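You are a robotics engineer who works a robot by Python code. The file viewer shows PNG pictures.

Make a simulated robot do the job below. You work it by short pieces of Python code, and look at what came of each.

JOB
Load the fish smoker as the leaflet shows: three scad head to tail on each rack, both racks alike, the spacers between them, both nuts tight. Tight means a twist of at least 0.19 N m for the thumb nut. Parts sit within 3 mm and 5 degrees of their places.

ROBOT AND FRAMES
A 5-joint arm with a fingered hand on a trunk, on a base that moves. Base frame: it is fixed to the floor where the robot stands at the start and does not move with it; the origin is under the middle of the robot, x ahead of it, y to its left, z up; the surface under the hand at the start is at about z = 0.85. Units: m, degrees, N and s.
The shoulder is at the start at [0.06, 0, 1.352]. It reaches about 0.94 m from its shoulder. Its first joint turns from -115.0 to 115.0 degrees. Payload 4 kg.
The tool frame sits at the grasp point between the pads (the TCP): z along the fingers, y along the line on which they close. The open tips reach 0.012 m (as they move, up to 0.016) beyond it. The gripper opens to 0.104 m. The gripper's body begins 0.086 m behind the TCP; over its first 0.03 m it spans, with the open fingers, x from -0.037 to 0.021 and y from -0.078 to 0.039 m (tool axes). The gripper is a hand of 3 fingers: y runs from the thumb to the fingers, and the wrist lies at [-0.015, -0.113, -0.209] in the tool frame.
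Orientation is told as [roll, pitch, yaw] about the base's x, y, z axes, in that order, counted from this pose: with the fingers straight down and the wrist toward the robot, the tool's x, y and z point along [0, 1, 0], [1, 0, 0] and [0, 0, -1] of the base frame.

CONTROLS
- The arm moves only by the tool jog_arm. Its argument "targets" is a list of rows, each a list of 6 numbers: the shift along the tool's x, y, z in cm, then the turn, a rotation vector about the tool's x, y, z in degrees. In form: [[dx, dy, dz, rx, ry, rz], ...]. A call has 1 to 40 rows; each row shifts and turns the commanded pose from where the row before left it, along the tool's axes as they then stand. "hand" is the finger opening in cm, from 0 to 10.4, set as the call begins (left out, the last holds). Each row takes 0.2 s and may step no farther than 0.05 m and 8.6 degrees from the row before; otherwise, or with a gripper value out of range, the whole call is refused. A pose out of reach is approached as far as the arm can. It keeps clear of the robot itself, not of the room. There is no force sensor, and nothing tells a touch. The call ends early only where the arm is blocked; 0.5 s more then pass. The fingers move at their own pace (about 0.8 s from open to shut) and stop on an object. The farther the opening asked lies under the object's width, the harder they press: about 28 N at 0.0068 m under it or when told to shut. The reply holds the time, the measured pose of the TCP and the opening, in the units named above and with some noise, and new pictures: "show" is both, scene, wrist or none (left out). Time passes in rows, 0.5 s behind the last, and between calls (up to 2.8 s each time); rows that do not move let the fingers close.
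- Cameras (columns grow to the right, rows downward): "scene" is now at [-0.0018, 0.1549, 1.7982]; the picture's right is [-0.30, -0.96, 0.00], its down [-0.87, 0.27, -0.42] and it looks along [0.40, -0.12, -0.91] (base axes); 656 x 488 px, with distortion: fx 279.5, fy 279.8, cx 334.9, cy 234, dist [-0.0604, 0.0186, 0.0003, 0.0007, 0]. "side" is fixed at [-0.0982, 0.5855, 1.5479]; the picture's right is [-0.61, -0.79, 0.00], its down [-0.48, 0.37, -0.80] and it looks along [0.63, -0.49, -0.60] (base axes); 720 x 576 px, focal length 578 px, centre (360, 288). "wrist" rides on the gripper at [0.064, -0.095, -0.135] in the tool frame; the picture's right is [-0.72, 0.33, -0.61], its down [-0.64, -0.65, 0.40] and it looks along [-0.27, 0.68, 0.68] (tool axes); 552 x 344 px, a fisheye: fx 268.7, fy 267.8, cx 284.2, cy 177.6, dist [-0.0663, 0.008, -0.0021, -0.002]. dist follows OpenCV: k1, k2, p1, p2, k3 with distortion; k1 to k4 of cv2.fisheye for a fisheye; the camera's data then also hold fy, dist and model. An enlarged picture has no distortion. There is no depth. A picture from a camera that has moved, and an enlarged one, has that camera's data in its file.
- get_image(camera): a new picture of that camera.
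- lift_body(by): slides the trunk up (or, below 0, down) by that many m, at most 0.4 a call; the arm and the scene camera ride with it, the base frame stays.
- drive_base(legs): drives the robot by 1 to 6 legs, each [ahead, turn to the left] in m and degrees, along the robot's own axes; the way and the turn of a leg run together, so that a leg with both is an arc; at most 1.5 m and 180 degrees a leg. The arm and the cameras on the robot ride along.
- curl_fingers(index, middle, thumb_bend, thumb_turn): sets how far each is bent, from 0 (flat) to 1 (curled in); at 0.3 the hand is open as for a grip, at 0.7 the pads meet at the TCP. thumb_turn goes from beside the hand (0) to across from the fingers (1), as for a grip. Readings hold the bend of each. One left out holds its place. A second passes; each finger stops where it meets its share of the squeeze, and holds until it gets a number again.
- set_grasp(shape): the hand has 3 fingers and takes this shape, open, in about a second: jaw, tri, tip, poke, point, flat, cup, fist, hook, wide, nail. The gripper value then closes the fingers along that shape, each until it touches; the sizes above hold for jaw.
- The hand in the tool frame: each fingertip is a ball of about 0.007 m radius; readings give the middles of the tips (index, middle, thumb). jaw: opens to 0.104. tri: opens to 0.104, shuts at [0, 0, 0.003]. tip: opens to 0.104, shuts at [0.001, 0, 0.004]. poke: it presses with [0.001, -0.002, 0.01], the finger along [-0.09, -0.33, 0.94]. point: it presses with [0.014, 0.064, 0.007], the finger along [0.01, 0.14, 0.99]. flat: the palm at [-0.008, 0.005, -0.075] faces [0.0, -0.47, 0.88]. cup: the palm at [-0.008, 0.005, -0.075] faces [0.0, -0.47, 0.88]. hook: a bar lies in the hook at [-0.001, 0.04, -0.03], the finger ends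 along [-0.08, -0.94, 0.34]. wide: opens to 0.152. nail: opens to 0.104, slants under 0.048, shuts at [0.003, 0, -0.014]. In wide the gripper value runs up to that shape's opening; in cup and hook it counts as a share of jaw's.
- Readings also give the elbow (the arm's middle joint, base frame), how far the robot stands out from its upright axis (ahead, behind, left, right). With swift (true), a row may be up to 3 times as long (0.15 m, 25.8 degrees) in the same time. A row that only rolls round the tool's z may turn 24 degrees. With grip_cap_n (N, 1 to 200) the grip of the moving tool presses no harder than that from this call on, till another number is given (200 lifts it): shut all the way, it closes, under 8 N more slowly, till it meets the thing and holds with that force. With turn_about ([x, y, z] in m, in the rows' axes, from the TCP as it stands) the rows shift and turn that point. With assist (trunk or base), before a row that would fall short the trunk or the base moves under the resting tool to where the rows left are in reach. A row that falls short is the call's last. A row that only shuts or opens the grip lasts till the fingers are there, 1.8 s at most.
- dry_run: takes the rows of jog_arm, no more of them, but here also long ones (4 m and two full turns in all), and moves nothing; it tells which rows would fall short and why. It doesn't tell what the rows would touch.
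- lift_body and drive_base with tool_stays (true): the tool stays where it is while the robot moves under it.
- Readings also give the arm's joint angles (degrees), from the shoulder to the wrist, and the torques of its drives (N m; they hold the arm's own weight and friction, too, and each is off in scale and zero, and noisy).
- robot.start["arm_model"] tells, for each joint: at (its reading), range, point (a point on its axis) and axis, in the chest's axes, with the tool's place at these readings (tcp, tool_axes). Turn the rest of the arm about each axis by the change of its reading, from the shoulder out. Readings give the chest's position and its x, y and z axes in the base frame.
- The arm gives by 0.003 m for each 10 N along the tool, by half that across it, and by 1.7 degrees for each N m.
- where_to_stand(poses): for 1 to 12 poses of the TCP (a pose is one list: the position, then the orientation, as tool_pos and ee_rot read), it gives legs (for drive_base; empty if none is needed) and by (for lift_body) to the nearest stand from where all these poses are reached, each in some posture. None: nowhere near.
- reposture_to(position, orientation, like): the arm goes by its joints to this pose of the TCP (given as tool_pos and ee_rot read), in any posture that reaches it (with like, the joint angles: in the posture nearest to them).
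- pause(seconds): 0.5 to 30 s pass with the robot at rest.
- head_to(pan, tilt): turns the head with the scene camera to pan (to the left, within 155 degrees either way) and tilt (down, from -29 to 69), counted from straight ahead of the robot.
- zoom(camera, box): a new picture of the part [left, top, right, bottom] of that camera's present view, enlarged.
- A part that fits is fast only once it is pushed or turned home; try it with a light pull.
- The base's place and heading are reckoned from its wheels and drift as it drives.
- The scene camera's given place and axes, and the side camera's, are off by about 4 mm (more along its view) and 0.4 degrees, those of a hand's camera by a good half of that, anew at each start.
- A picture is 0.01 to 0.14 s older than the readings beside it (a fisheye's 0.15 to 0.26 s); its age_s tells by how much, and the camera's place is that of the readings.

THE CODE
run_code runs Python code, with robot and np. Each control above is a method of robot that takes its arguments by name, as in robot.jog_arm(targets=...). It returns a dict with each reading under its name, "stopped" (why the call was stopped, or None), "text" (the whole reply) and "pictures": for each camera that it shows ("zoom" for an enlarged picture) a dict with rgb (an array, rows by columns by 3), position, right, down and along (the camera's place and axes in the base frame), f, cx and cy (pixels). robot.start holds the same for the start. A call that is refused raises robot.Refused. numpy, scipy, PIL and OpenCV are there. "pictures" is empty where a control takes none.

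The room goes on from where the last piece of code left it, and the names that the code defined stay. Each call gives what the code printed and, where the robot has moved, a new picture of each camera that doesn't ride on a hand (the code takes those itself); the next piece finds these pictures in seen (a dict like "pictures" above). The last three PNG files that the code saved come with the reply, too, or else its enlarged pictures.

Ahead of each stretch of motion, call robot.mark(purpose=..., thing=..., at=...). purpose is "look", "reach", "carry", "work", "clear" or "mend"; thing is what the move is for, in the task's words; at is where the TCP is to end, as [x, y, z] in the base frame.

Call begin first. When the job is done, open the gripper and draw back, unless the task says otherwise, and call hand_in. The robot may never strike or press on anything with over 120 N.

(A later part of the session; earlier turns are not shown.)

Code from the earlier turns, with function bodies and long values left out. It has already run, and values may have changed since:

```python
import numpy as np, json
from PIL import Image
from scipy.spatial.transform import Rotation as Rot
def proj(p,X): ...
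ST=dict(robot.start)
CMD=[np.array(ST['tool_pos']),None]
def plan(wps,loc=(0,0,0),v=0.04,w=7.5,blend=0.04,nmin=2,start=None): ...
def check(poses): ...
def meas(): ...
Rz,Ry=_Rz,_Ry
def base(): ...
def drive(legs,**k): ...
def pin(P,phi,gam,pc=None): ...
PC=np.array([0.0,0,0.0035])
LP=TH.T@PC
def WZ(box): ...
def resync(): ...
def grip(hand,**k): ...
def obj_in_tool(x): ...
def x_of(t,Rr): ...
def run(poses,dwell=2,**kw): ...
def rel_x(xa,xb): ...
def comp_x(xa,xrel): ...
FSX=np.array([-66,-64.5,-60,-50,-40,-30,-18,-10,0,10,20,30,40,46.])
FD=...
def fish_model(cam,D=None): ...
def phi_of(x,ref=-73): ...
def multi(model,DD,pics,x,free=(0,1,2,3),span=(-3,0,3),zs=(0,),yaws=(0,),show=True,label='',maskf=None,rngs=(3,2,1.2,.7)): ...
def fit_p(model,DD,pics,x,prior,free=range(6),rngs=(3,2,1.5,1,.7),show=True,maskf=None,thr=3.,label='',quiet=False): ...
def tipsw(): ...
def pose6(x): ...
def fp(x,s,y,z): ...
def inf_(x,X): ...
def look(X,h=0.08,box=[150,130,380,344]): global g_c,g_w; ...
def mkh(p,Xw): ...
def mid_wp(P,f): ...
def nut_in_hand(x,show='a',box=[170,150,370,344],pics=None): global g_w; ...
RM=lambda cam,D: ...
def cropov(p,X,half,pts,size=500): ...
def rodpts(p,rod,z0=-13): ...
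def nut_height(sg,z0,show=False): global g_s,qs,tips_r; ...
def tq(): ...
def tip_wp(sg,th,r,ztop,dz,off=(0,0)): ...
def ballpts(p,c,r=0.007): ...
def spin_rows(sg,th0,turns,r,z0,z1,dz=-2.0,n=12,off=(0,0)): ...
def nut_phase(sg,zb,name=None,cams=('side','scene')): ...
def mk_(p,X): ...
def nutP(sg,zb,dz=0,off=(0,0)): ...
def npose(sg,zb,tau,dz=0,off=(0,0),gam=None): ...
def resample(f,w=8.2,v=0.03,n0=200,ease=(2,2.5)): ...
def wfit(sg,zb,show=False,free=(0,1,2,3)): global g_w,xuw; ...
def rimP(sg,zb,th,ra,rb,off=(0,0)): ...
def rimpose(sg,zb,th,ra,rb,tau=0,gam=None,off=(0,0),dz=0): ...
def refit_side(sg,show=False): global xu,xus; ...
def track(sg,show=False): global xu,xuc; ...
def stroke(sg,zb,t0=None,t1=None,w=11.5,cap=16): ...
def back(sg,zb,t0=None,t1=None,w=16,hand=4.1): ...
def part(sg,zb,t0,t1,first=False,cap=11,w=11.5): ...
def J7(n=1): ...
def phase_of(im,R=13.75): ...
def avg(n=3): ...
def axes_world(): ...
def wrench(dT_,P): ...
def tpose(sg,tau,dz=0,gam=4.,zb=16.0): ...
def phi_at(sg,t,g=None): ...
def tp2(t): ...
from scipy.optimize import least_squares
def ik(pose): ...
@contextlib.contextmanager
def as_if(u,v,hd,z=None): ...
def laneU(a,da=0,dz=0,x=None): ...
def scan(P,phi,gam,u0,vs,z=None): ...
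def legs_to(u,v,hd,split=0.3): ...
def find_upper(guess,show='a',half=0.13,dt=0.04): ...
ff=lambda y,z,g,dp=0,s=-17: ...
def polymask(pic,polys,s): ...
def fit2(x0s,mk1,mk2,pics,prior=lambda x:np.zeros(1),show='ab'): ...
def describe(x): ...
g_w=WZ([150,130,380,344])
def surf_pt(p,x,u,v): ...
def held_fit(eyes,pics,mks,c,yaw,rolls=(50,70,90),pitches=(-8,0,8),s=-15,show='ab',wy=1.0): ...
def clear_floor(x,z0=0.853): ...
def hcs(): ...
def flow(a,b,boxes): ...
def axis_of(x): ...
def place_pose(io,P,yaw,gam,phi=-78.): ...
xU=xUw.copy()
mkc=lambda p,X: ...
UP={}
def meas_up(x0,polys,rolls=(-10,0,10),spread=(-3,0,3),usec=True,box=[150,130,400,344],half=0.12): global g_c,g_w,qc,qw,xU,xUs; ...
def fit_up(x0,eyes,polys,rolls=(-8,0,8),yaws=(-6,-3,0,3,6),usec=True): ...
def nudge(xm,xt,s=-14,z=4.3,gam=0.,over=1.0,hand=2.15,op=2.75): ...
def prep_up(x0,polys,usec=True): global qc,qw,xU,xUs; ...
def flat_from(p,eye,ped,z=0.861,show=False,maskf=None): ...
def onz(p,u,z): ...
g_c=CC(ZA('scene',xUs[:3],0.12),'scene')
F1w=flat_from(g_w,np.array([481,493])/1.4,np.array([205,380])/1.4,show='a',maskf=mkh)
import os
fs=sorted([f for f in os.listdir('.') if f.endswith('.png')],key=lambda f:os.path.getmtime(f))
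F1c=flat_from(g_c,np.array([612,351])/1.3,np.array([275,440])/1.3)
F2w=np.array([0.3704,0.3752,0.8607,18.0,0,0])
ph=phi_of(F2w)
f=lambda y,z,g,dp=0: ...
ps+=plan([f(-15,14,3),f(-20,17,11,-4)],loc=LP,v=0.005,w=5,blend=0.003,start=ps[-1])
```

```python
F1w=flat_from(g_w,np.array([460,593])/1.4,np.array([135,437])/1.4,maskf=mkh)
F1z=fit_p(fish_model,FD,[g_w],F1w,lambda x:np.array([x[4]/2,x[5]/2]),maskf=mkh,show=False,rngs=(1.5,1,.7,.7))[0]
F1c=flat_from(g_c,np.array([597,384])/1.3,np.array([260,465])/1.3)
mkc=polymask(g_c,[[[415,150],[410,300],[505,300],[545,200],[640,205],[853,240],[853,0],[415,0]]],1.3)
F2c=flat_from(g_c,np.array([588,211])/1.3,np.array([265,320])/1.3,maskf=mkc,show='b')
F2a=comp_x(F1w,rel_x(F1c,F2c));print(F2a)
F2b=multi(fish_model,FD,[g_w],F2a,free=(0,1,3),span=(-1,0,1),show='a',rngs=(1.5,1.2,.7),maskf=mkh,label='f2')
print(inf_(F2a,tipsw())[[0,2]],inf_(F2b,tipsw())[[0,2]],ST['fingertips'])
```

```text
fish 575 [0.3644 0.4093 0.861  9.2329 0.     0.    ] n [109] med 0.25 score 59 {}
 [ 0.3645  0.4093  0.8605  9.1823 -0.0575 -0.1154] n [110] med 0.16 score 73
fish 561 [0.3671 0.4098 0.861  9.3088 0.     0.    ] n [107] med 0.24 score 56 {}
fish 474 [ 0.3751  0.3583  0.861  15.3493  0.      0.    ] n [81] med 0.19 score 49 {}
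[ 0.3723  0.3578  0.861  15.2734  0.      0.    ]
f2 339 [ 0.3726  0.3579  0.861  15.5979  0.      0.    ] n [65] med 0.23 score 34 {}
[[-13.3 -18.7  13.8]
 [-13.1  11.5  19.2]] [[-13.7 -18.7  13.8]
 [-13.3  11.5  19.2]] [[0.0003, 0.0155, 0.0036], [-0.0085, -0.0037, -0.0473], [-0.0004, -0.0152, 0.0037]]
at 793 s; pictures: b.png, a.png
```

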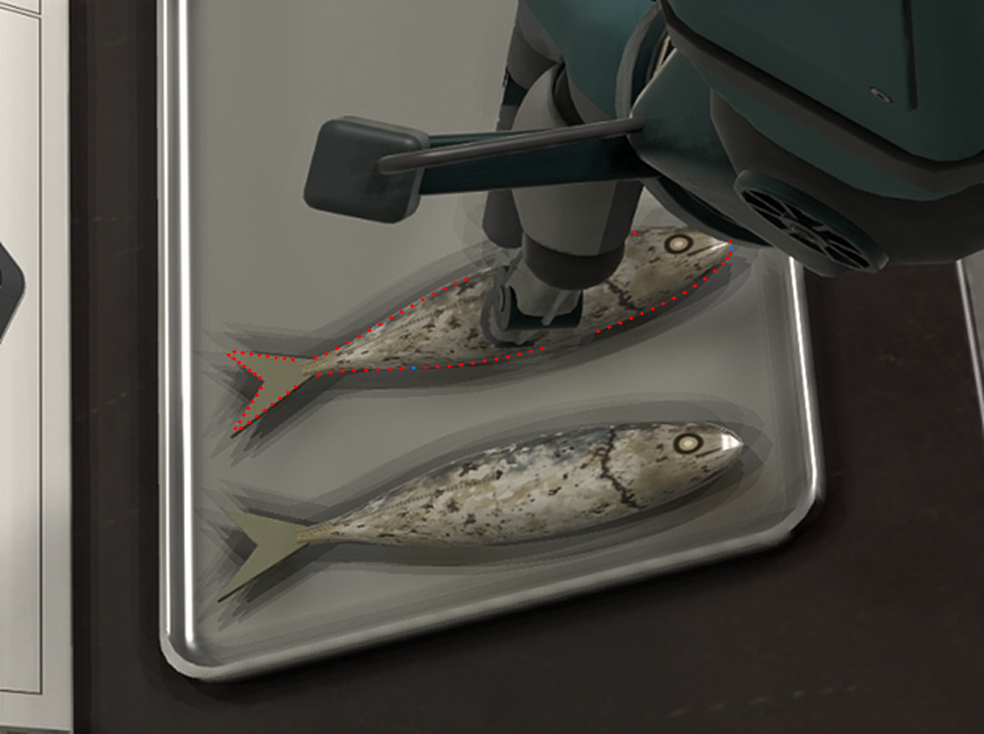

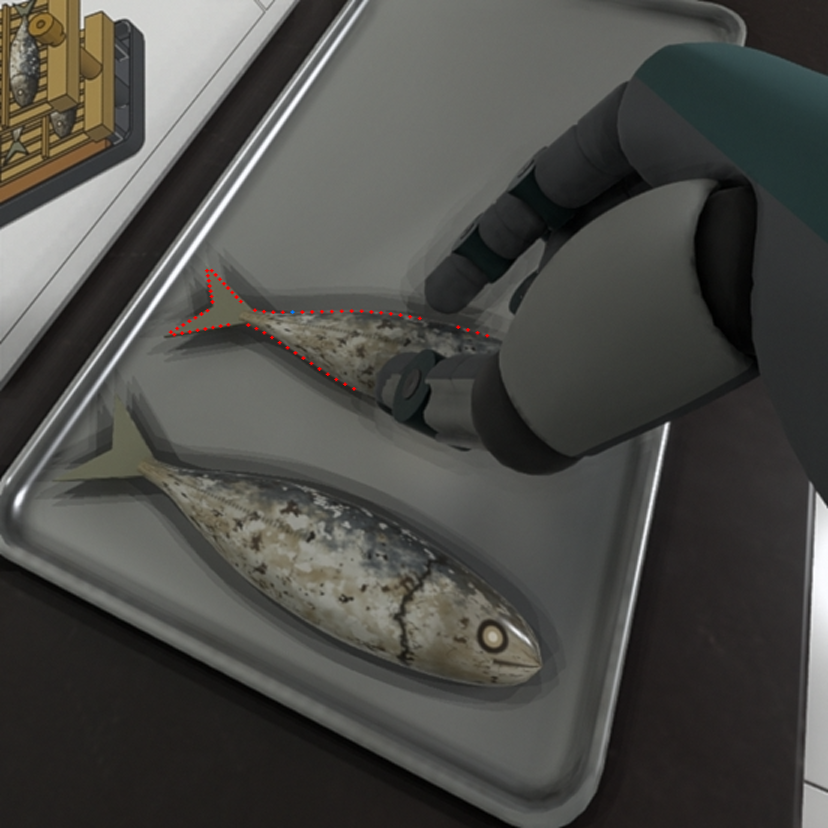

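```python
X2=np.array([0.3725,0.3578,0.8605,15.4,0,0]);ph=phi_of(X2)+1.5
f=lambda y,z,g,dp=0:pin(fp(X2,-18,y,z),ph+dp,g)
print(f(-6,5,11,-3)[1],f(1,0.6,-1)[1])
ps=plan([f(-6,13,11,-3)[0],f(-6,5,11,-3)[0],f(1.5,0.6,-1)[0]],loc=LP,v=0.004,blend=0.002,w=4);check(ps);run(ps,dwell=2)
print(inf_(X2,tipsw())[[0,2]],ST['fingertips'])
look(X2[:3],0.09,box=[150,130,400,344])
```

```text
39.172514830341854 48.56243849584353
n 10 reach 0.352..0.381 roll [-64. -61.] az [-29. -29.]
t 796.1 stopped None pos [0.3515 0.3541 0.8667] err mm [-0.7  0.4  3.3] deg [-0.05 -0.18  0.  ] q [-48.   40.9 132.1 -52.   61.3] chest [-0.1471, 0.6333, 1.1057]
[[-17.1 -15.    0.9]
 [-17.7  16.1   1.3]] [[0.0003, 0.0165, 0.0038], [-0.0086, -0.0036, -0.0483], [0.0012, -0.0146, 0.0034]]
at 796 s; pictures: scene, side, a.png, b.png
```

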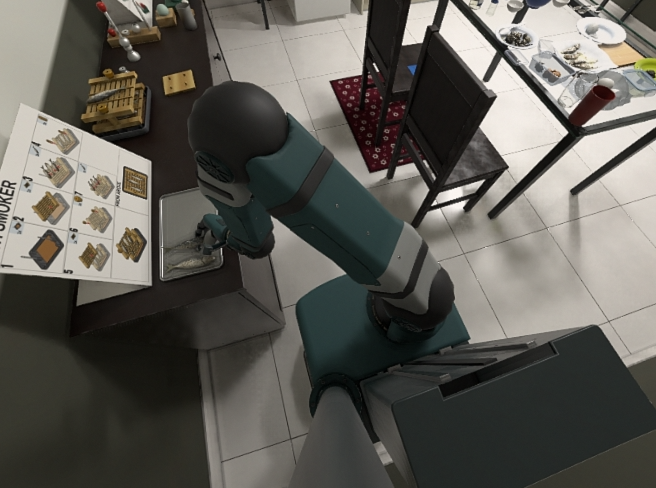

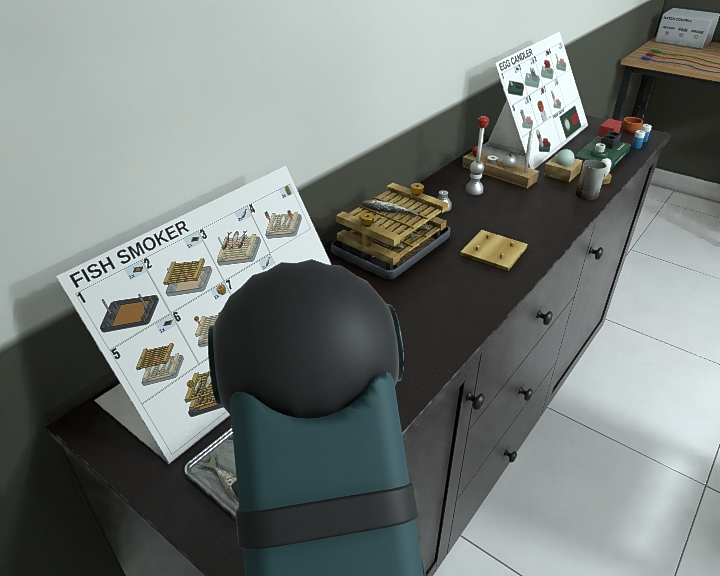

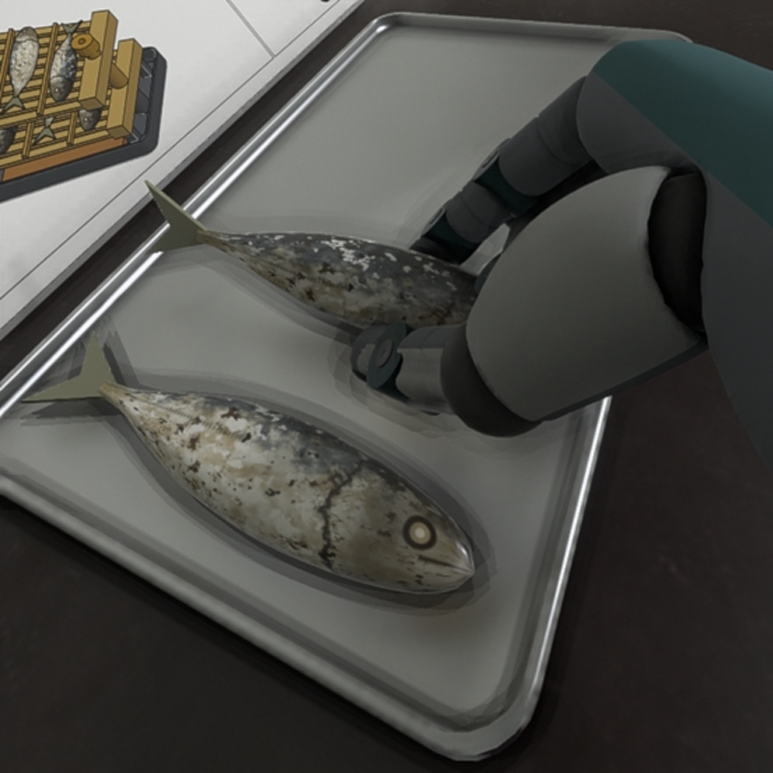

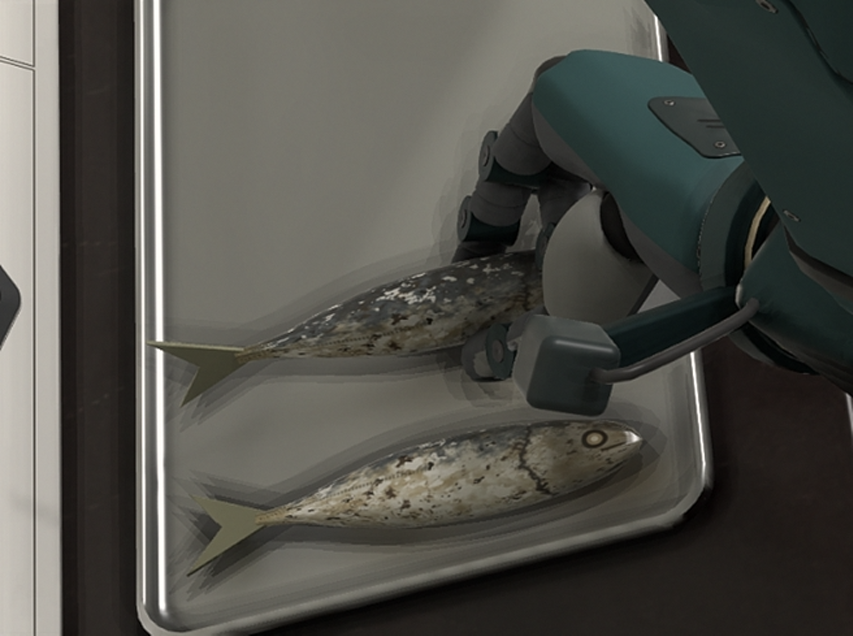

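```python
print(meas()[0]-CMD[0],ST['joint torques'])
keep=[CMD[0].copy(),CMD[1].copy()]
x=F1z.copy();x[2]-=0.003
F1n=multi(fish_model,FD,[g_w],x,free=(0,1,2,3),span=(-2,0,2),zs=(-1,1),show=False,rngs=(2,1.2,.7),maskf=mkh,label='f1');print((F1z-F1n)[:3]*1000)
gw2=dict(g_w);dW=(F1z-F1n)[:3];gw2['position']=g_w['position']+dW
F1c=flat_from(g_c,np.array([595,438])/1.3,np.array([260,518])/1.3);gc2=dict(g_c);gc2['position']=g_c['position']+np.r_[(F1z-F1c)[:2],-0.0005]
mkc=polymask(g_c,[[[455,0],[455,265],[540,245],[540,310],[460,335],[460,420],[853,420],[853,0]]],1.3)
c=tipsw()[[0,2]].mean(0)+dW
def mk1(p,X): return mkh(g_w,X-dW)
def held2(pics,mks,c,yaw,rolls,pitches,s=-18,dzs=(0,4),wy=1.5,pts=None):
    def prior(x):
        t,R=pose6(x);ax=R[:,0];side=np.cross([0,0,1],ax);side/=np.linalg.norm(side);e=[1000*(c-t)@side/wy]
        for p,Xm,u in (pts or []): e+=list((proj(p,(t+R@np.array(Xm)/1e3)[None])[0]-u)*np.linalg.norm(t-p['position'])*1000/p['f']/0.8)
        return np.array(e)
    X0=[]
    for ro in rolls:
        for pt in pitches:
            for dz in dzs:
                R=Rz(yaw)@Ry(pt)@Rot.from_euler('x',ro,degrees=True).as_matrix();x=x_of(c-R@np.array([s/1e3,0,0])+[0,0,dz/1e3],R)
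                if pts: x=least_squares(lambda y:np.r_[prior(y),(y[:3]-x[:3])*200,(y[3:]-x[3:])/15],x,x_scale=[1e-3]*3+[1]*3).x
                X0.append(x)
    x=fit2(X0,mks[0],mks[-1],pics,prior);describe(x);return x
pts=[(gw2,(66.3,-12.9,0),np.array([146,180])/1.4),(gw2,(66.3,12.9,0),np.array([143,253])/1.4),(gc2,(66.3,-12.9,0),np.array([149,342])/1.3),(gc2,(66.3,12.9,0),np.array([183,406])/1.3)]
xk=held2([gw2,gc2],[mk1,mkc],c,16,(-30,-50,-70),(-10,-3),pts=pts);print(dW,xk)
```

```text
[-0.0007  0.0004  0.0033] [-0.4, -11.94, -0.1, -1.94, 0.17, 0.41, -0.29]
f1 588 [ 0.3664  0.4093  0.858   9.3739 -0.0575 -0.1154] n [109] med 0.12 score 70 {}
[-1.9407  0.0046  2.5329]
fish 539 [0.3673 0.4101 0.861  9.3632 0.     0.    ] n [106] med 0.18 score 60 {}
83 [  0.369    0.3586   0.8719  10.7704 -65.1399 -12.8873]
83 [  0.369    0.3586   0.8719  10.7703 -65.1399 -12.8874]
83 [  0.369    0.3586   0.8719  10.7703 -65.1401 -12.8875]
83 [  0.369    0.3586   0.8719  10.7751 -65.1325 -12.8863]
83 [  0.369    0.3586   0.8719  10.7751 -65.1325 -12.8863]
 [  0.3689   0.3586   0.872   10.7501 -65.2021 -12.8552] n [68, 74] med 0.17 score 82
axis yaw 17.4 pitch(tail up) 10.2 roll -66.1 tips [[-16.2, -16.2, -7.8], [-15.5, 14.9, -7.5]]
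[-0.0019  0.      0.0025] [  0.3689   0.3586   0.872   10.7501 -65.2021 -12.8552]
at 796 s; pictures: a.png, b.png
```

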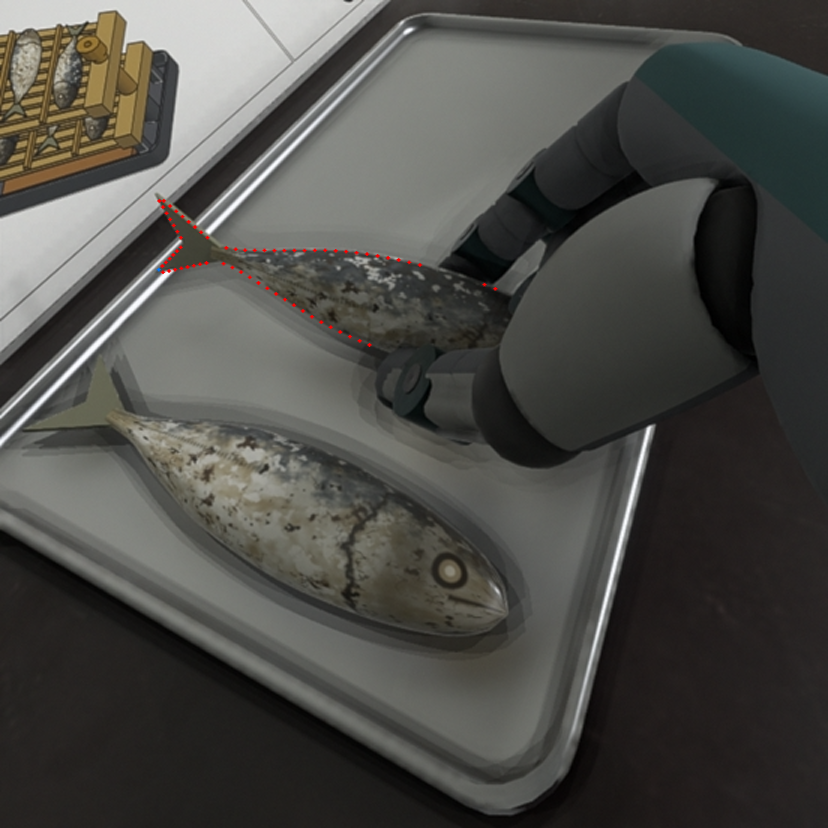

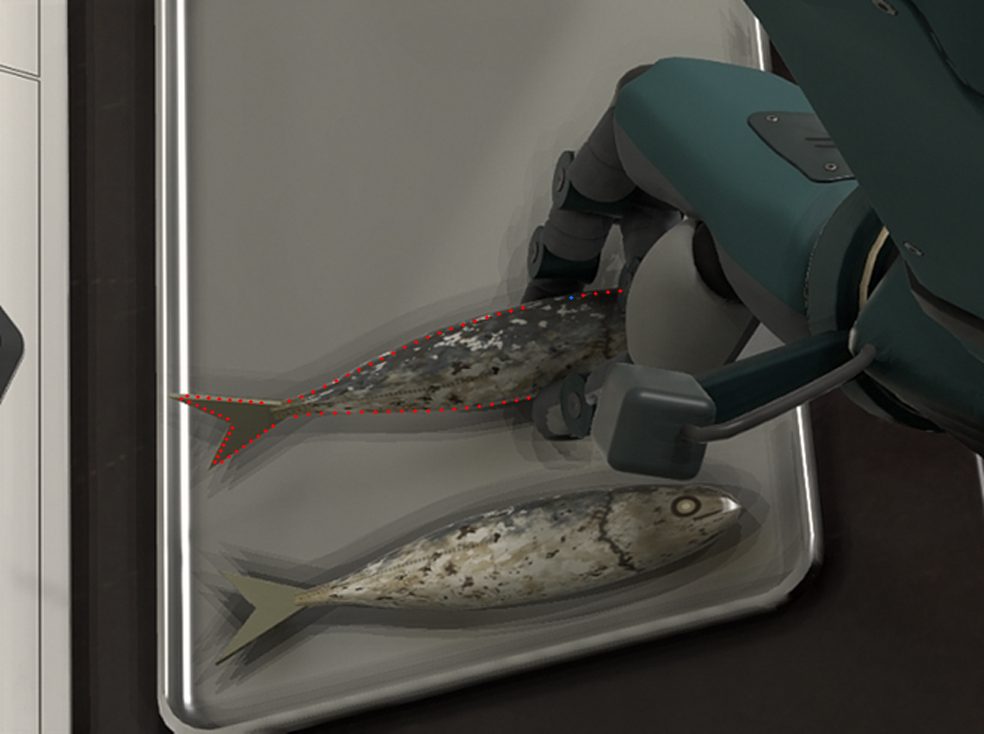

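```python
Pq=fp(xk,-18,0,0);Pq[2]=0.8662;ph=17.4-90
wp,tau,inf=pin(Pq,ph,7);print(tau,Pq,CMD[0]+CMD[1]@PC)
ps=plan([wp],loc=LP,v=0.003,w=4,nmin=3);run(ps,dwell=1,hand=2.1)
g_pre=WZ([150,130,400,344])
grip(0,grip_cap_n=8)
look(X2[:3],0.09,box=[150,130,400,344]);Image.fromarray(g_pre['rgb']).save('c.png')
```

```text
38.69374284870589 [0.352  0.3533 0.8662] [0.3547 0.3545 0.8611]
t 798.4 stopped None pos [0.3497 0.3523 0.868 ] err mm [-0.3 -0.1 -0.9] deg [ 0.03 -0.1   0.09] q [-47.9  34.7 128.5 -29.5  59.3] chest [-0.1465, 0.6332, 1.1057]
t 799.3 width 0.0208 tips [[0.1, 17.1, 4.4], [-9.6, -3.2, -53.1], [0.7, -17.1, 3.5]] pos [0.3498, 0.3524, 0.8681] [  0.98 -14.64  -4.79  -0.74  -0.15]
at 799 s; pictures: scene, side, a.png, b.png, c.png
```

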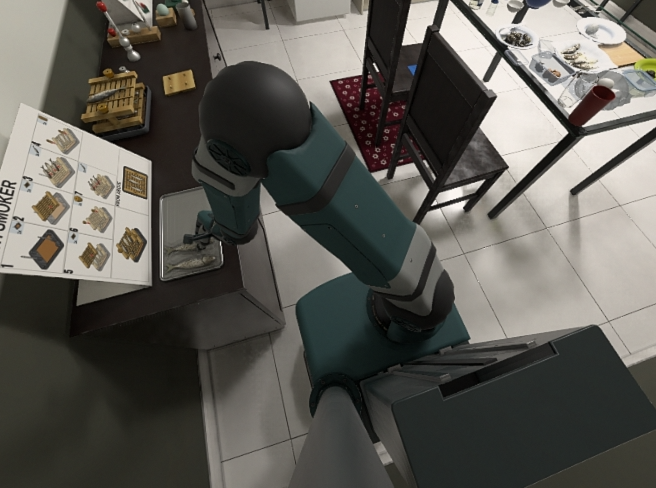

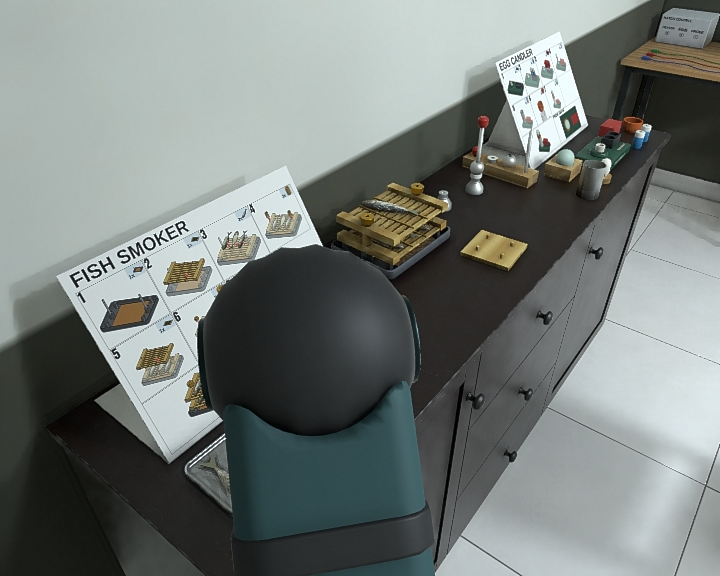

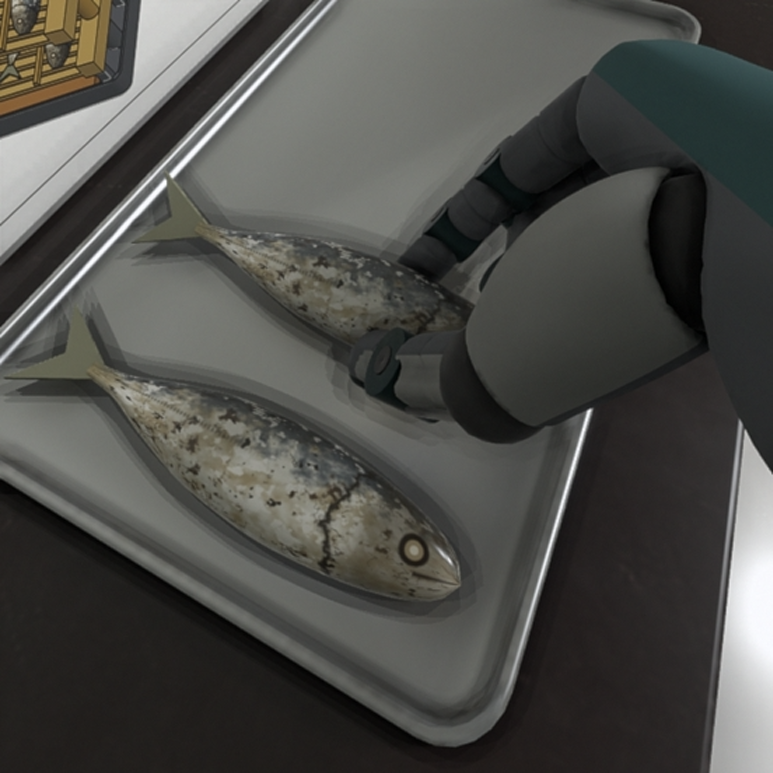

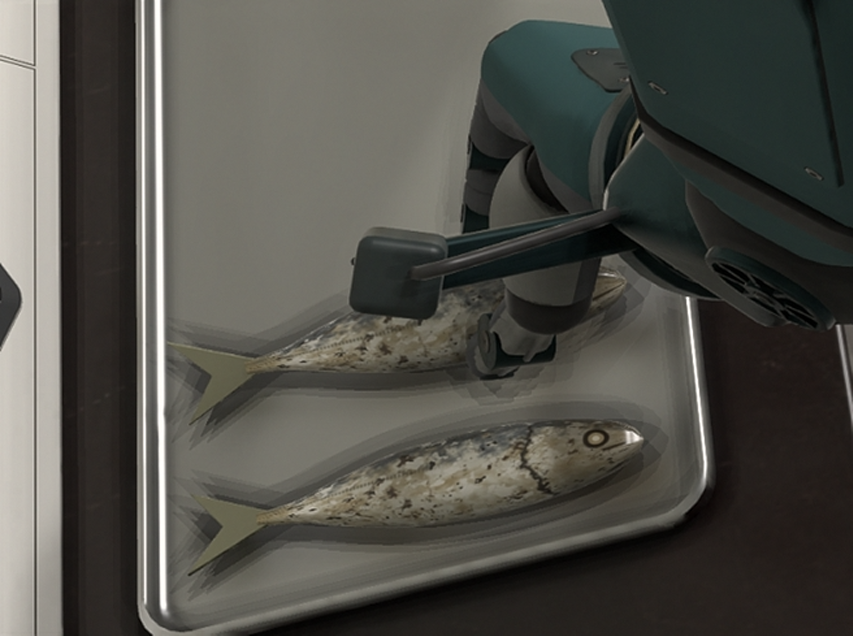

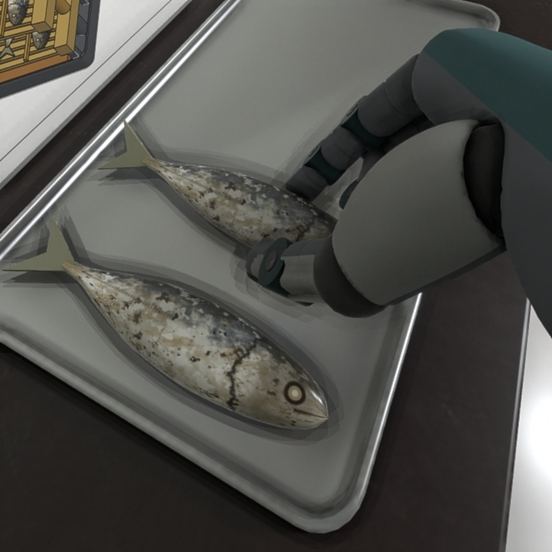

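```python
def tray_fit(eyeC,pedC,polys,tw,tc,yaw,rolls,pitches=(-4,2)):
    global gw2,gc2,dW
    F1n=multi(fish_model,FD,[g_w],F1z,free=(0,1,2,3),span=(-2,0,2),zs=(-2,0,2),show=False,rngs=(2,1.2,.7),maskf=mkh,label='f1');dW=(F1z-F1n)[:3];print('dW',dW*1000)
    gw2=dict(g_w);gw2['position']=g_w['position']+dW
    F1c=flat_from(g_c,np.array(eyeC)/1.3,np.array(pedC)/1.3);gc2=dict(g_c);gc2['position']=g_c['position']+np.r_[(F1z-F1c)[:2],-0.0005]
    mkc=polymask(g_c,polys,1.3);c=tipsw()[[0,2]].mean(0)+dW
    pts=[(gw2,(66.3,-12.9,0),np.array(tw[0])/1.4),(gw2,(66.3,12.9,0),np.array(tw[1])/1.4),(gc2,(66.3,-12.9,0),np.array(tc[0])/1.3),(gc2,(66.3,12.9,0),np.array(tc[1])/1.3)]
    x=held2([gw2,gc2],[mk1,mkc],c,yaw,rolls,pitches,pts=pts);x[:3]-=dW;print('in arm frame');describe(x);return x
xk=tray_fit((596,438),(260,518),[[[345,225],[345,322],[470,325],[465,385],[560,385],[600,290],[600,255],[853,330],[853,0],[460,0],[460,225]]],[(167,171),(133,243)],[(168,343),(191,424)],16,(-30,-50))
```

```text
f1 568 [ 0.3655  0.4084  0.8618  9.2433 -0.0575 -0.1154] n [107] med 0.17 score 66 {}
dW [-1.0183  0.8846 -1.2861]
fish 534 [0.3671 0.41   0.861  9.261  0.     0.    ] n [107] med 0.21 score 57 {}
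77 [  0.3756   0.3592   0.8616  11.0637 -28.4259  -1.009 ]
76 [  0.3756   0.3592   0.8616  11.064  -28.4327  -1.0083]
76 [  0.3756   0.3592   0.8616  11.0533 -28.3301  -0.9884]
73 [  0.3758   0.3594   0.8634  11.4783 -27.4847   0.8231]
68 [  0.3759   0.3594   0.8646  11.7725 -26.6479   1.9913]
 [  0.3756   0.3592   0.8616  11.0742 -28.4752  -1.0046] n [74, 69] med 0.21 score 76
axis yaw 11.3 pitch(tail up) 1.0 roll -28.5 tips [[-21.8, -17.9, 2.3], [-25.4, 15.8, 7.6]]
in arm frame
axis yaw 11.3 pitch(tail up) 1.0 roll -28.5 tips [[-22.7, -16.8, 1.0], [-26.3, 16.8, 6.3]]
at 799 s; pictures: a.png, b.png
```

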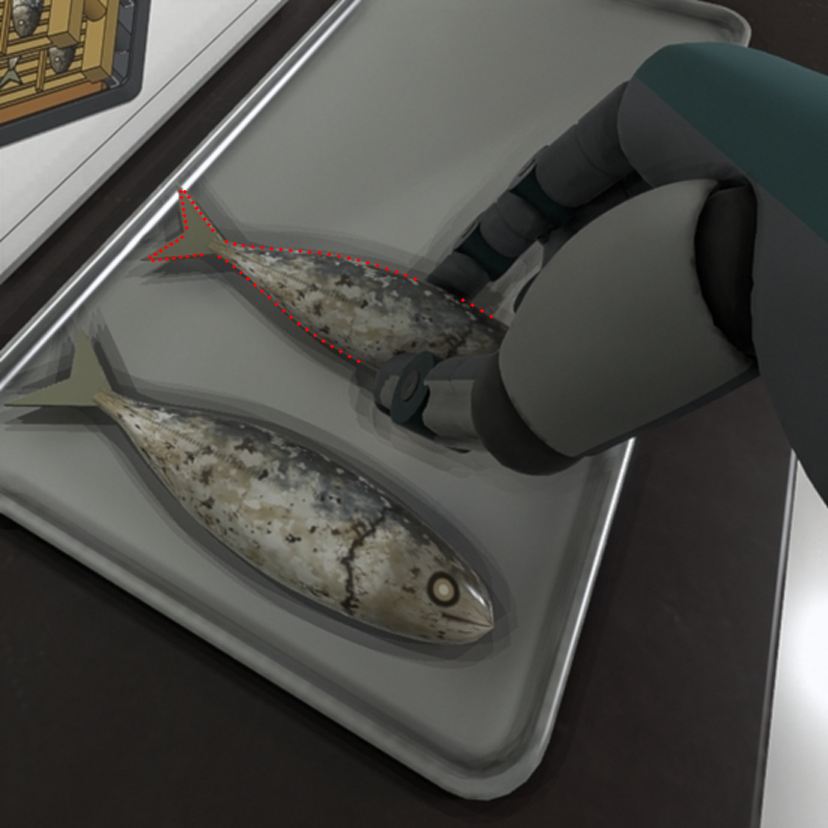

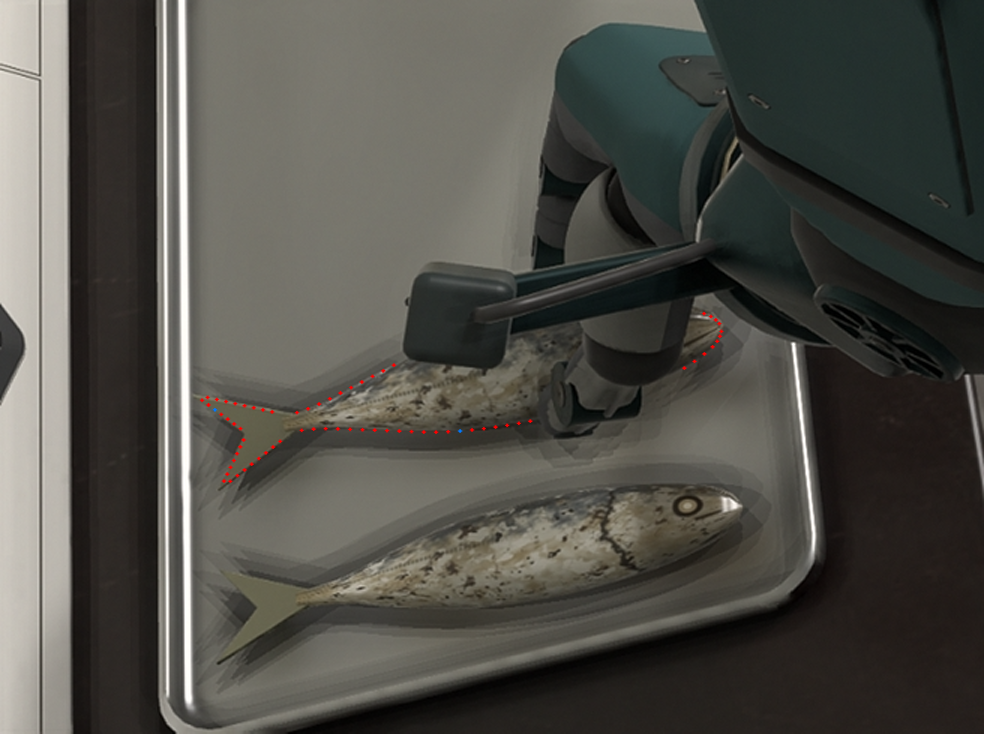

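```python
Pq=CMD[0]+CMD[1]@PC;lf=Rz(ph+180)[:,0]
wp,tau,inf=pin(Pq+lf*0.005+[0,0,-0.0026],ph,5);print(tau,lf)
ps=plan([wp],loc=LP,v=0.0015,w=2,nmin=3);run(ps,dwell=2);print(ST['fingertips'],ST['joint torques'])
look(X2[:3],0.09,box=[150,130,400,344])
```

```text
41.63645549569462 [-0.299   0.9542  0.    ]
t 801.4 stopped None pos [0.3477 0.3578 0.8651] err mm [-0.7  0.6 -1.1] deg [ 0.05 -0.16  0.29] q [-48.3  36.1 130.6 -36.6  60.3] chest [-0.1467, 0.6333, 1.1057]
[[0.0012, 0.0141, 0.0031], [-0.0087, -0.003, -0.0573], [0.0007, -0.0137, 0.0017]] [0.59, -13.84, -0.08, -3.82, 0.18, -0.38, -0.21]
at 801 s; pictures: scene, side, a.png, b.png
```

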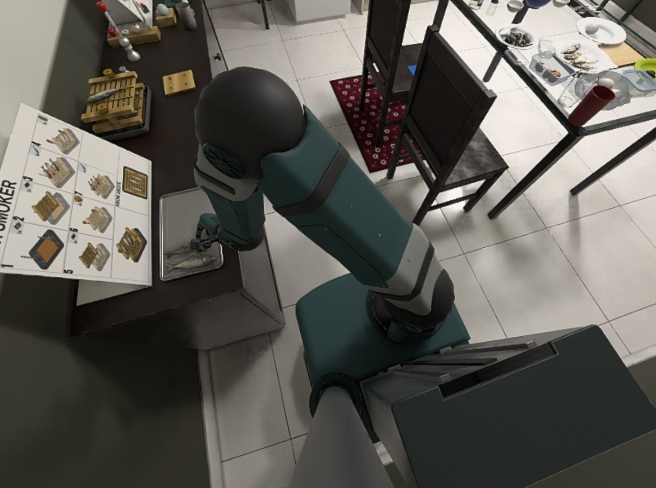

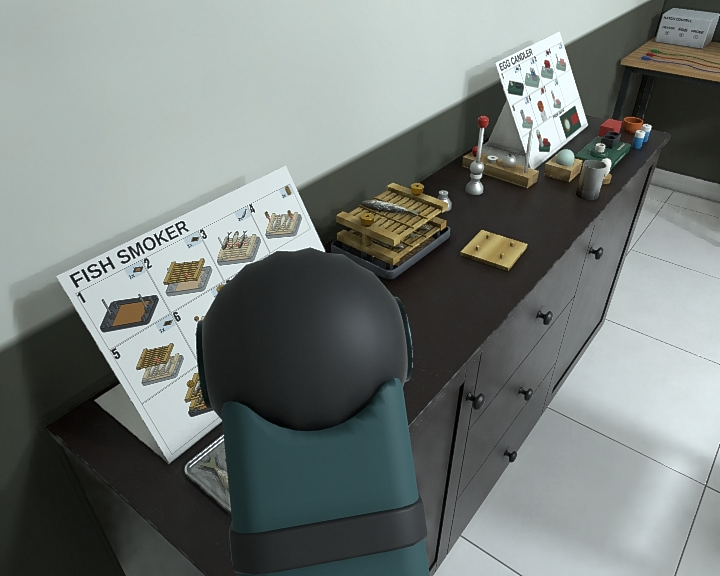

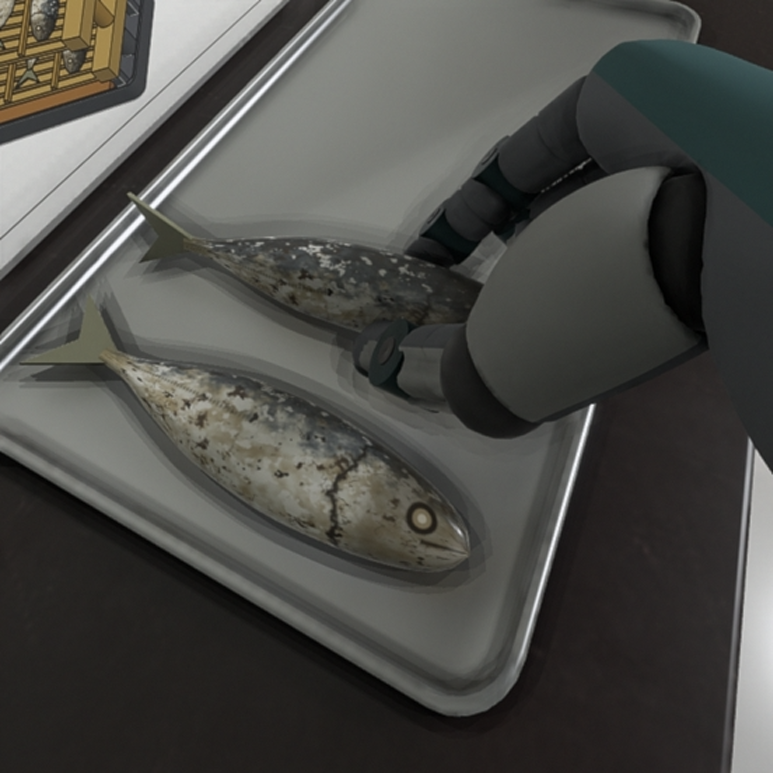

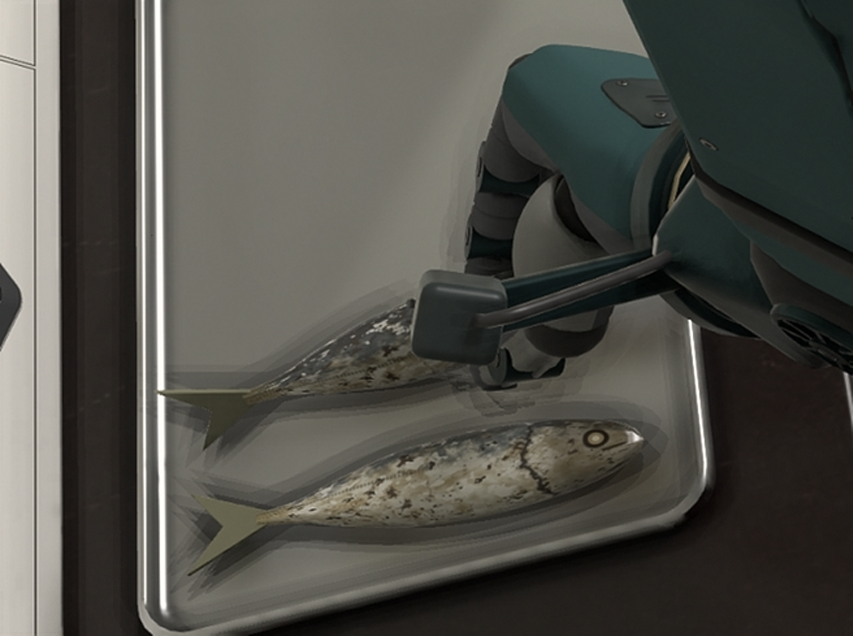

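```python
xk=tray_fit((596,438),(260,518),[[[408,265],[408,362],[470,365],[480,395],[570,385],[620,310],[853,380],[853,0],[460,0],[460,265]]],[(127,193),(141,262)],[(157,392),(204,450)],20,(-60,-75))
```

```text
f1 570 [ 0.3655  0.408   0.8608  9.2618 -0.0575 -0.1154] n [105] med 0.15 score 66 {}
dW [-1.0516  1.2624 -0.3143]
fish 526 [0.367  0.4101 0.861  8.9948 0.     0.    ] n [107] med 0.21 score 58 {}
78 [  0.373    0.3664   0.8669  17.851  -66.8694   1.5394]
78 [  0.373    0.3664   0.8669  17.851  -66.8694   1.5394]
78 [  0.373    0.3664   0.8669  17.851  -66.8694   1.5394]
78 [  0.373    0.3664   0.8669  17.851  -66.8694   1.5394]
78 [  0.373    0.3664   0.8669  17.8499 -66.8711   1.5387]
 [  0.373    0.3664   0.8669  17.8533 -66.8482   1.5489] n [71, 66] med 0.16 score 78
axis yaw 17.0 pitch(tail up) -1.2 roll -66.9 tips [[-23.1, -15.5, -3.9], [-24.6, 12.1, -0.8]]
in arm frame
axis yaw 17.0 pitch(tail up) -1.2 roll -66.9 tips [[-23.7, -14.0, -4.3], [-25.2, 13.6, -1.2]]
at 801 s; pictures: a.png, b.png
```

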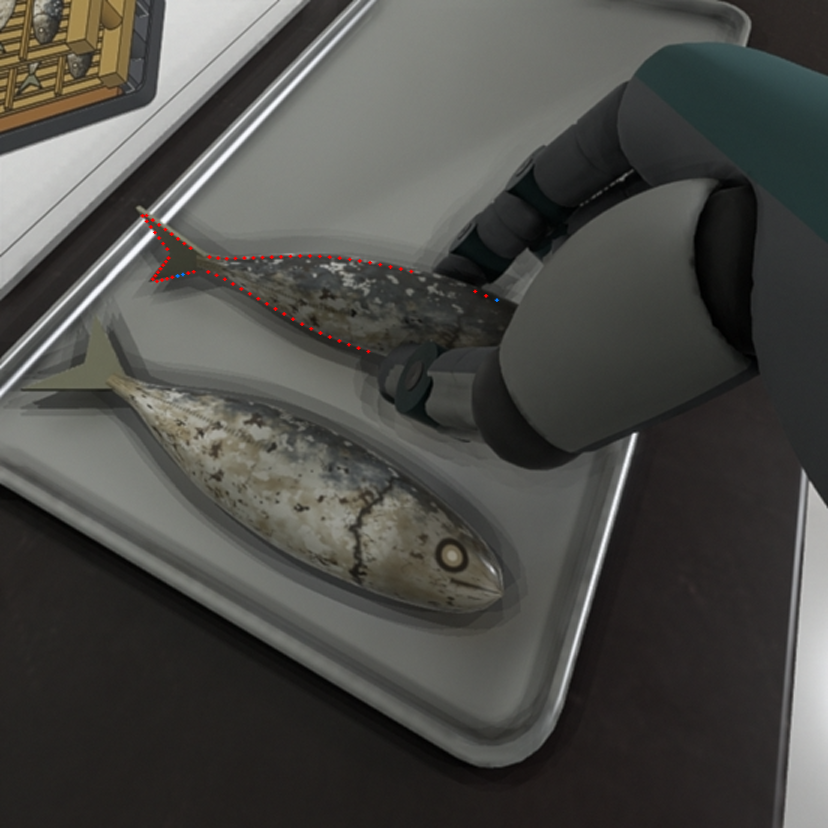

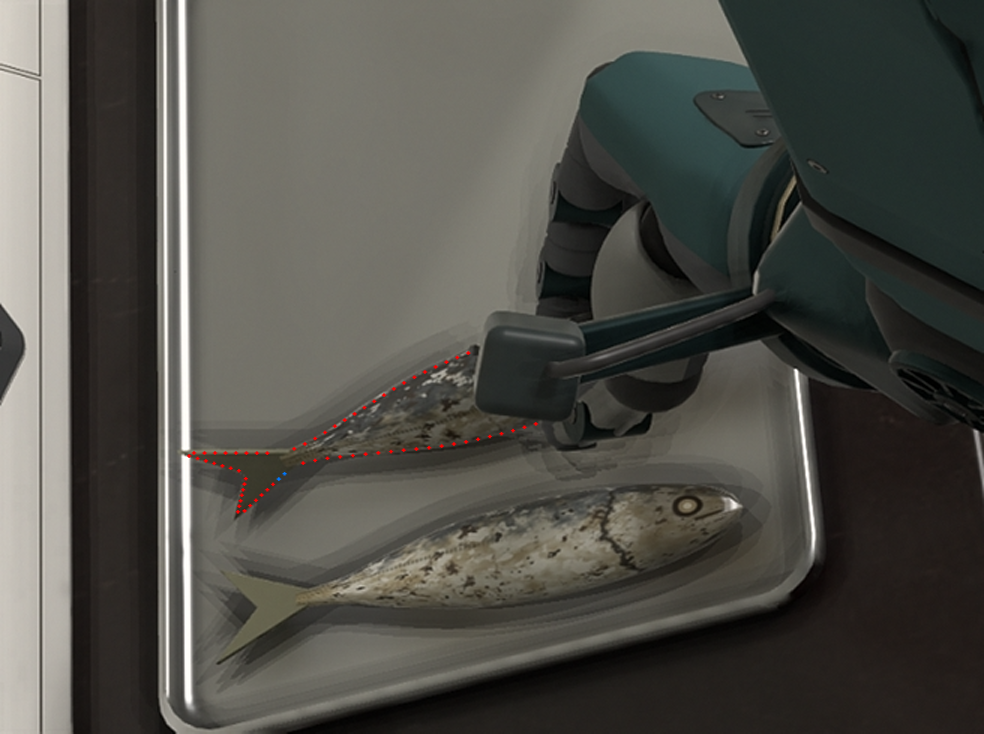

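```python
ioF=obj_in_tool(xk);tR=laneU(-50);xM=comp_x(xU,UP[0]);tM=laneU(0)
for v in(0.26,0.275,0.29,0.305):
  with as_if(0.013,v,-76.7):
    print(v,[(g,)+tuple(float(a) for a in place_pose(ioF,fp(xU,-38,0,19),tR[3],g)[1].values()) for g in(8,5)])
    print('   mid',[(dp,g,round(pin(fp(xM,-18,0,4),phi_of(tM)+dp,g)[1],1),round(float(pin(fp(xM,-18,0,4),phi_of(tM)+dp,g)[2]['reach']),3)) for dp,g in((19.5,0),(19.5,-4),(10,0))],[(g,round(pin(fp(tM,-18,0,4),phi_of(tM),g)[1],1)) for g in(0,4)])
```

```text
0.26 [(8, -78.4, 42.2, -0.7, -63.9, 0.648), (5, -78.0, 45.4, 2.6, -66.8, 0.637)]
   mid [(19.5, 0, 27.9, 0.684), (19.5, -4, 30.2, 0.67), (10, 0, 41.1, 0.655)] [(0, 66.3), (4, 60.6)]
0.275 [(8, -78.5, 41.1, -1.8, -63.9, 0.662), (5, -78.2, 44.2, 1.3, -66.8, 0.65)]
   mid [(19.5, 0, 27.0, 0.695), (19.5, -4, 29.3, 0.681), (10, 0, 39.8, 0.667)] [(0, 63.0), (4, 57.6)]
0.29 [(8, -78.7, 40.0, -2.8, -63.9, 0.675), (5, -78.3, 42.9, 0.1, -66.9, 0.664)]
   mid [(19.5, 0, 26.2, 0.707), (19.5, -4, 28.4, 0.693), (10, 0, 38.6, 0.679)] [(0, 60.2), (4, 55.1)]
0.305 [(8, -78.8, 39.1, -3.8, -63.9, 0.688), (5, -78.4, 41.8, -1.0, -66.9, 0.677)]
   mid [(19.5, 0, 25.4, 0.719), (19.5, -4, 27.6, 0.704), (10, 0, 37.5, 0.692)] [(0, 57.8), (4, 52.9)]
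at 801 s; pictures: none, as the robot has not moved
```

```python
robot.mark(purpose='carry',thing='scad for the right lane of the upper rack',at=[float(a) for a in fp(xU,-38,24,18)])
g0=WZ([150,130,400,344]);bx=[(150,175,200,200),(200,175,250,215),(260,190,320,225)]
Pp=CMD[0]+CMD[1]@PC
ps=plan([pin(np.r_[Pp[:2],0.905],ph,5)[0]],loc=LP,v=0.008);check(ps);r=run(ps,dwell=1)
g1=WZ([150,130,400,344]);fl=flow(g0,g1,bx);print(fl,ST['fingertips'])
Image.fromarray(np.hstack([g0['rgb'],g1['rgb']])).save('a.png')
```

```text
n 7 reach 0.353..0.359 roll [-60. -60.] az [-28. -28.]
t 803.3 stopped None pos [0.3478 0.3583 0.9073] err mm [-0.6  1.1 -0.3] deg [ 0.11 -0.03  0.29] q [-48.3  28.8 131.9 -30.5  60.3] chest [-0.1465, 0.6332, 1.1057]
[(np.float32(1.64), np.float32(6.83), 0.33), (np.float32(-1.21), np.float32(2.77), 0.7), (np.float32(-3.4), np.float32(-2.8), 0.78)] [[-0.0001, 0.0143, 0.004], [-0.0088, -0.0046, -0.0552], [0.0007, -0.0137, 0.0017]]
at 803 s; pictures: scene, side, a.png
```

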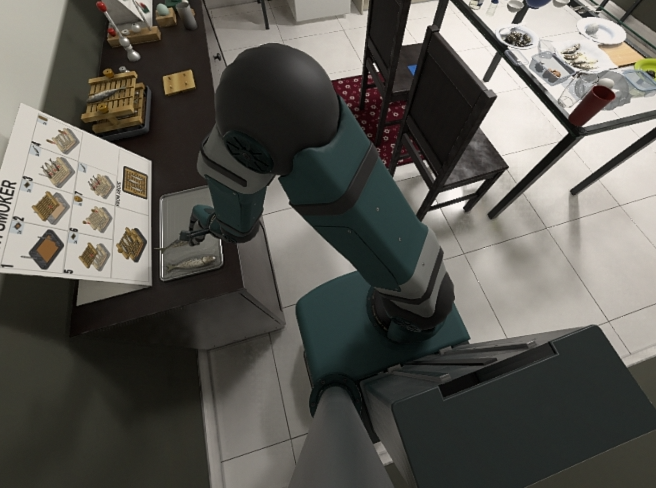

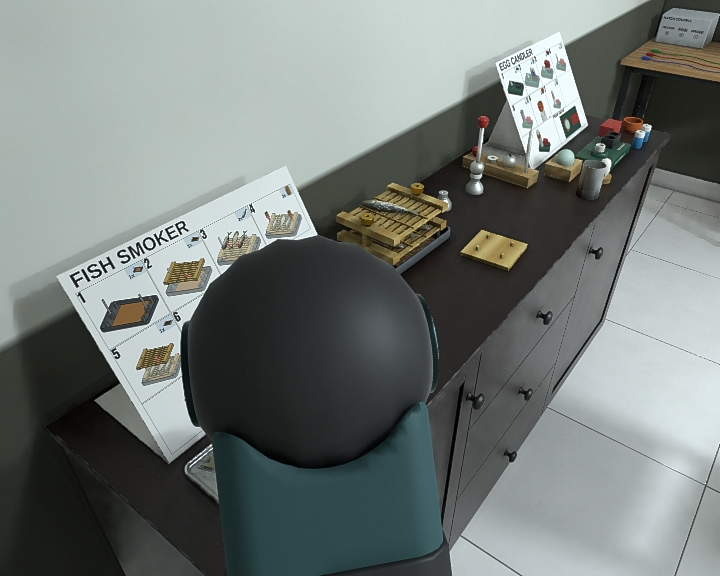

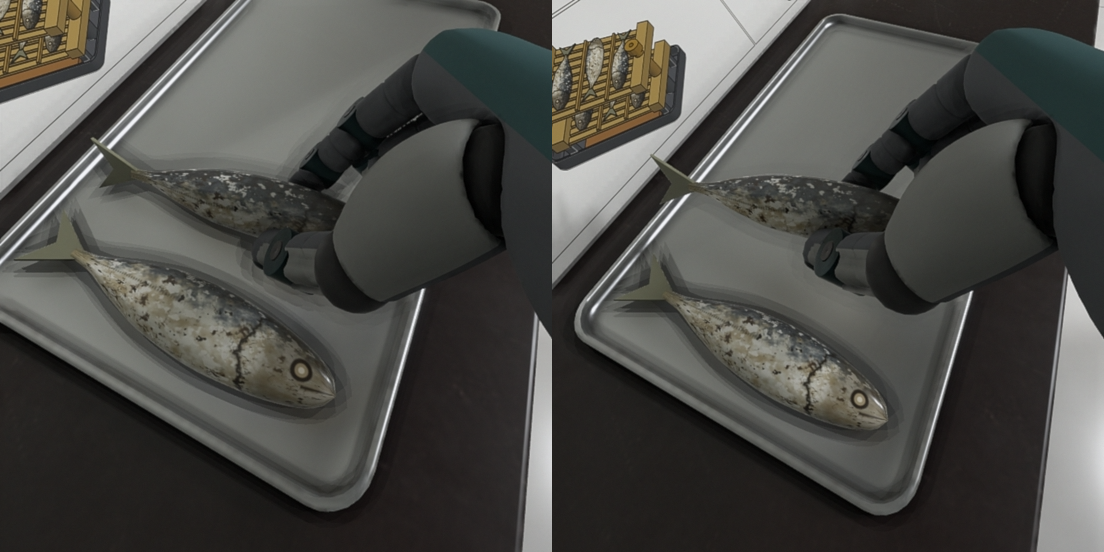

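```python
g2=WZ([150,130,400,344]);bx=[(160,182,200,205),(200,180,250,215),(260,190,320,225)];fl=flow(g1,g2,bx);print(fl)
if max(abs(a) for f_ in fl for a in f_[:2])<2.5:
    d=base()[1]-0.29;drive([[float(d),0.0]]);resync()
    g3=WZ([150,130,400,344]);print(flow(g2,g3,bx),ST['fingertips'])
    look(tipsw()[[0,2]].mean(0),0.09,box=[150,130,400,344])
```

```text
[(np.float32(0.0), np.float32(0.02), 1.0), (np.float32(0.0), np.float32(0.01), 1.0), (np.float32(0.01), np.float32(0.02), 1.0)]
t 805.7 stopped None base u,v,heading [  0.0128   0.2888 -76.7   ] shoulder [0.0108 0.229 ] tool [0.4325, 0.0085, 0.9067] err [-1.1  2.9 -0.3]
resync [-0.8  2.7 -0.5] [ 0.07 -0.05  0.28]
[(np.float32(0.33), np.float32(-0.12), 0.6), (np.float32(-0.06), np.float32(0.1), 0.94), (np.float32(-0.09), np.float32(0.08), 0.98)] [[-0.0001, 0.0143, 0.004], [-0.0088, -0.0046, -0.0552], [0.0007, -0.0137, 0.0017]]
at 806 s; pictures: scene, side, a.png, b.png
```

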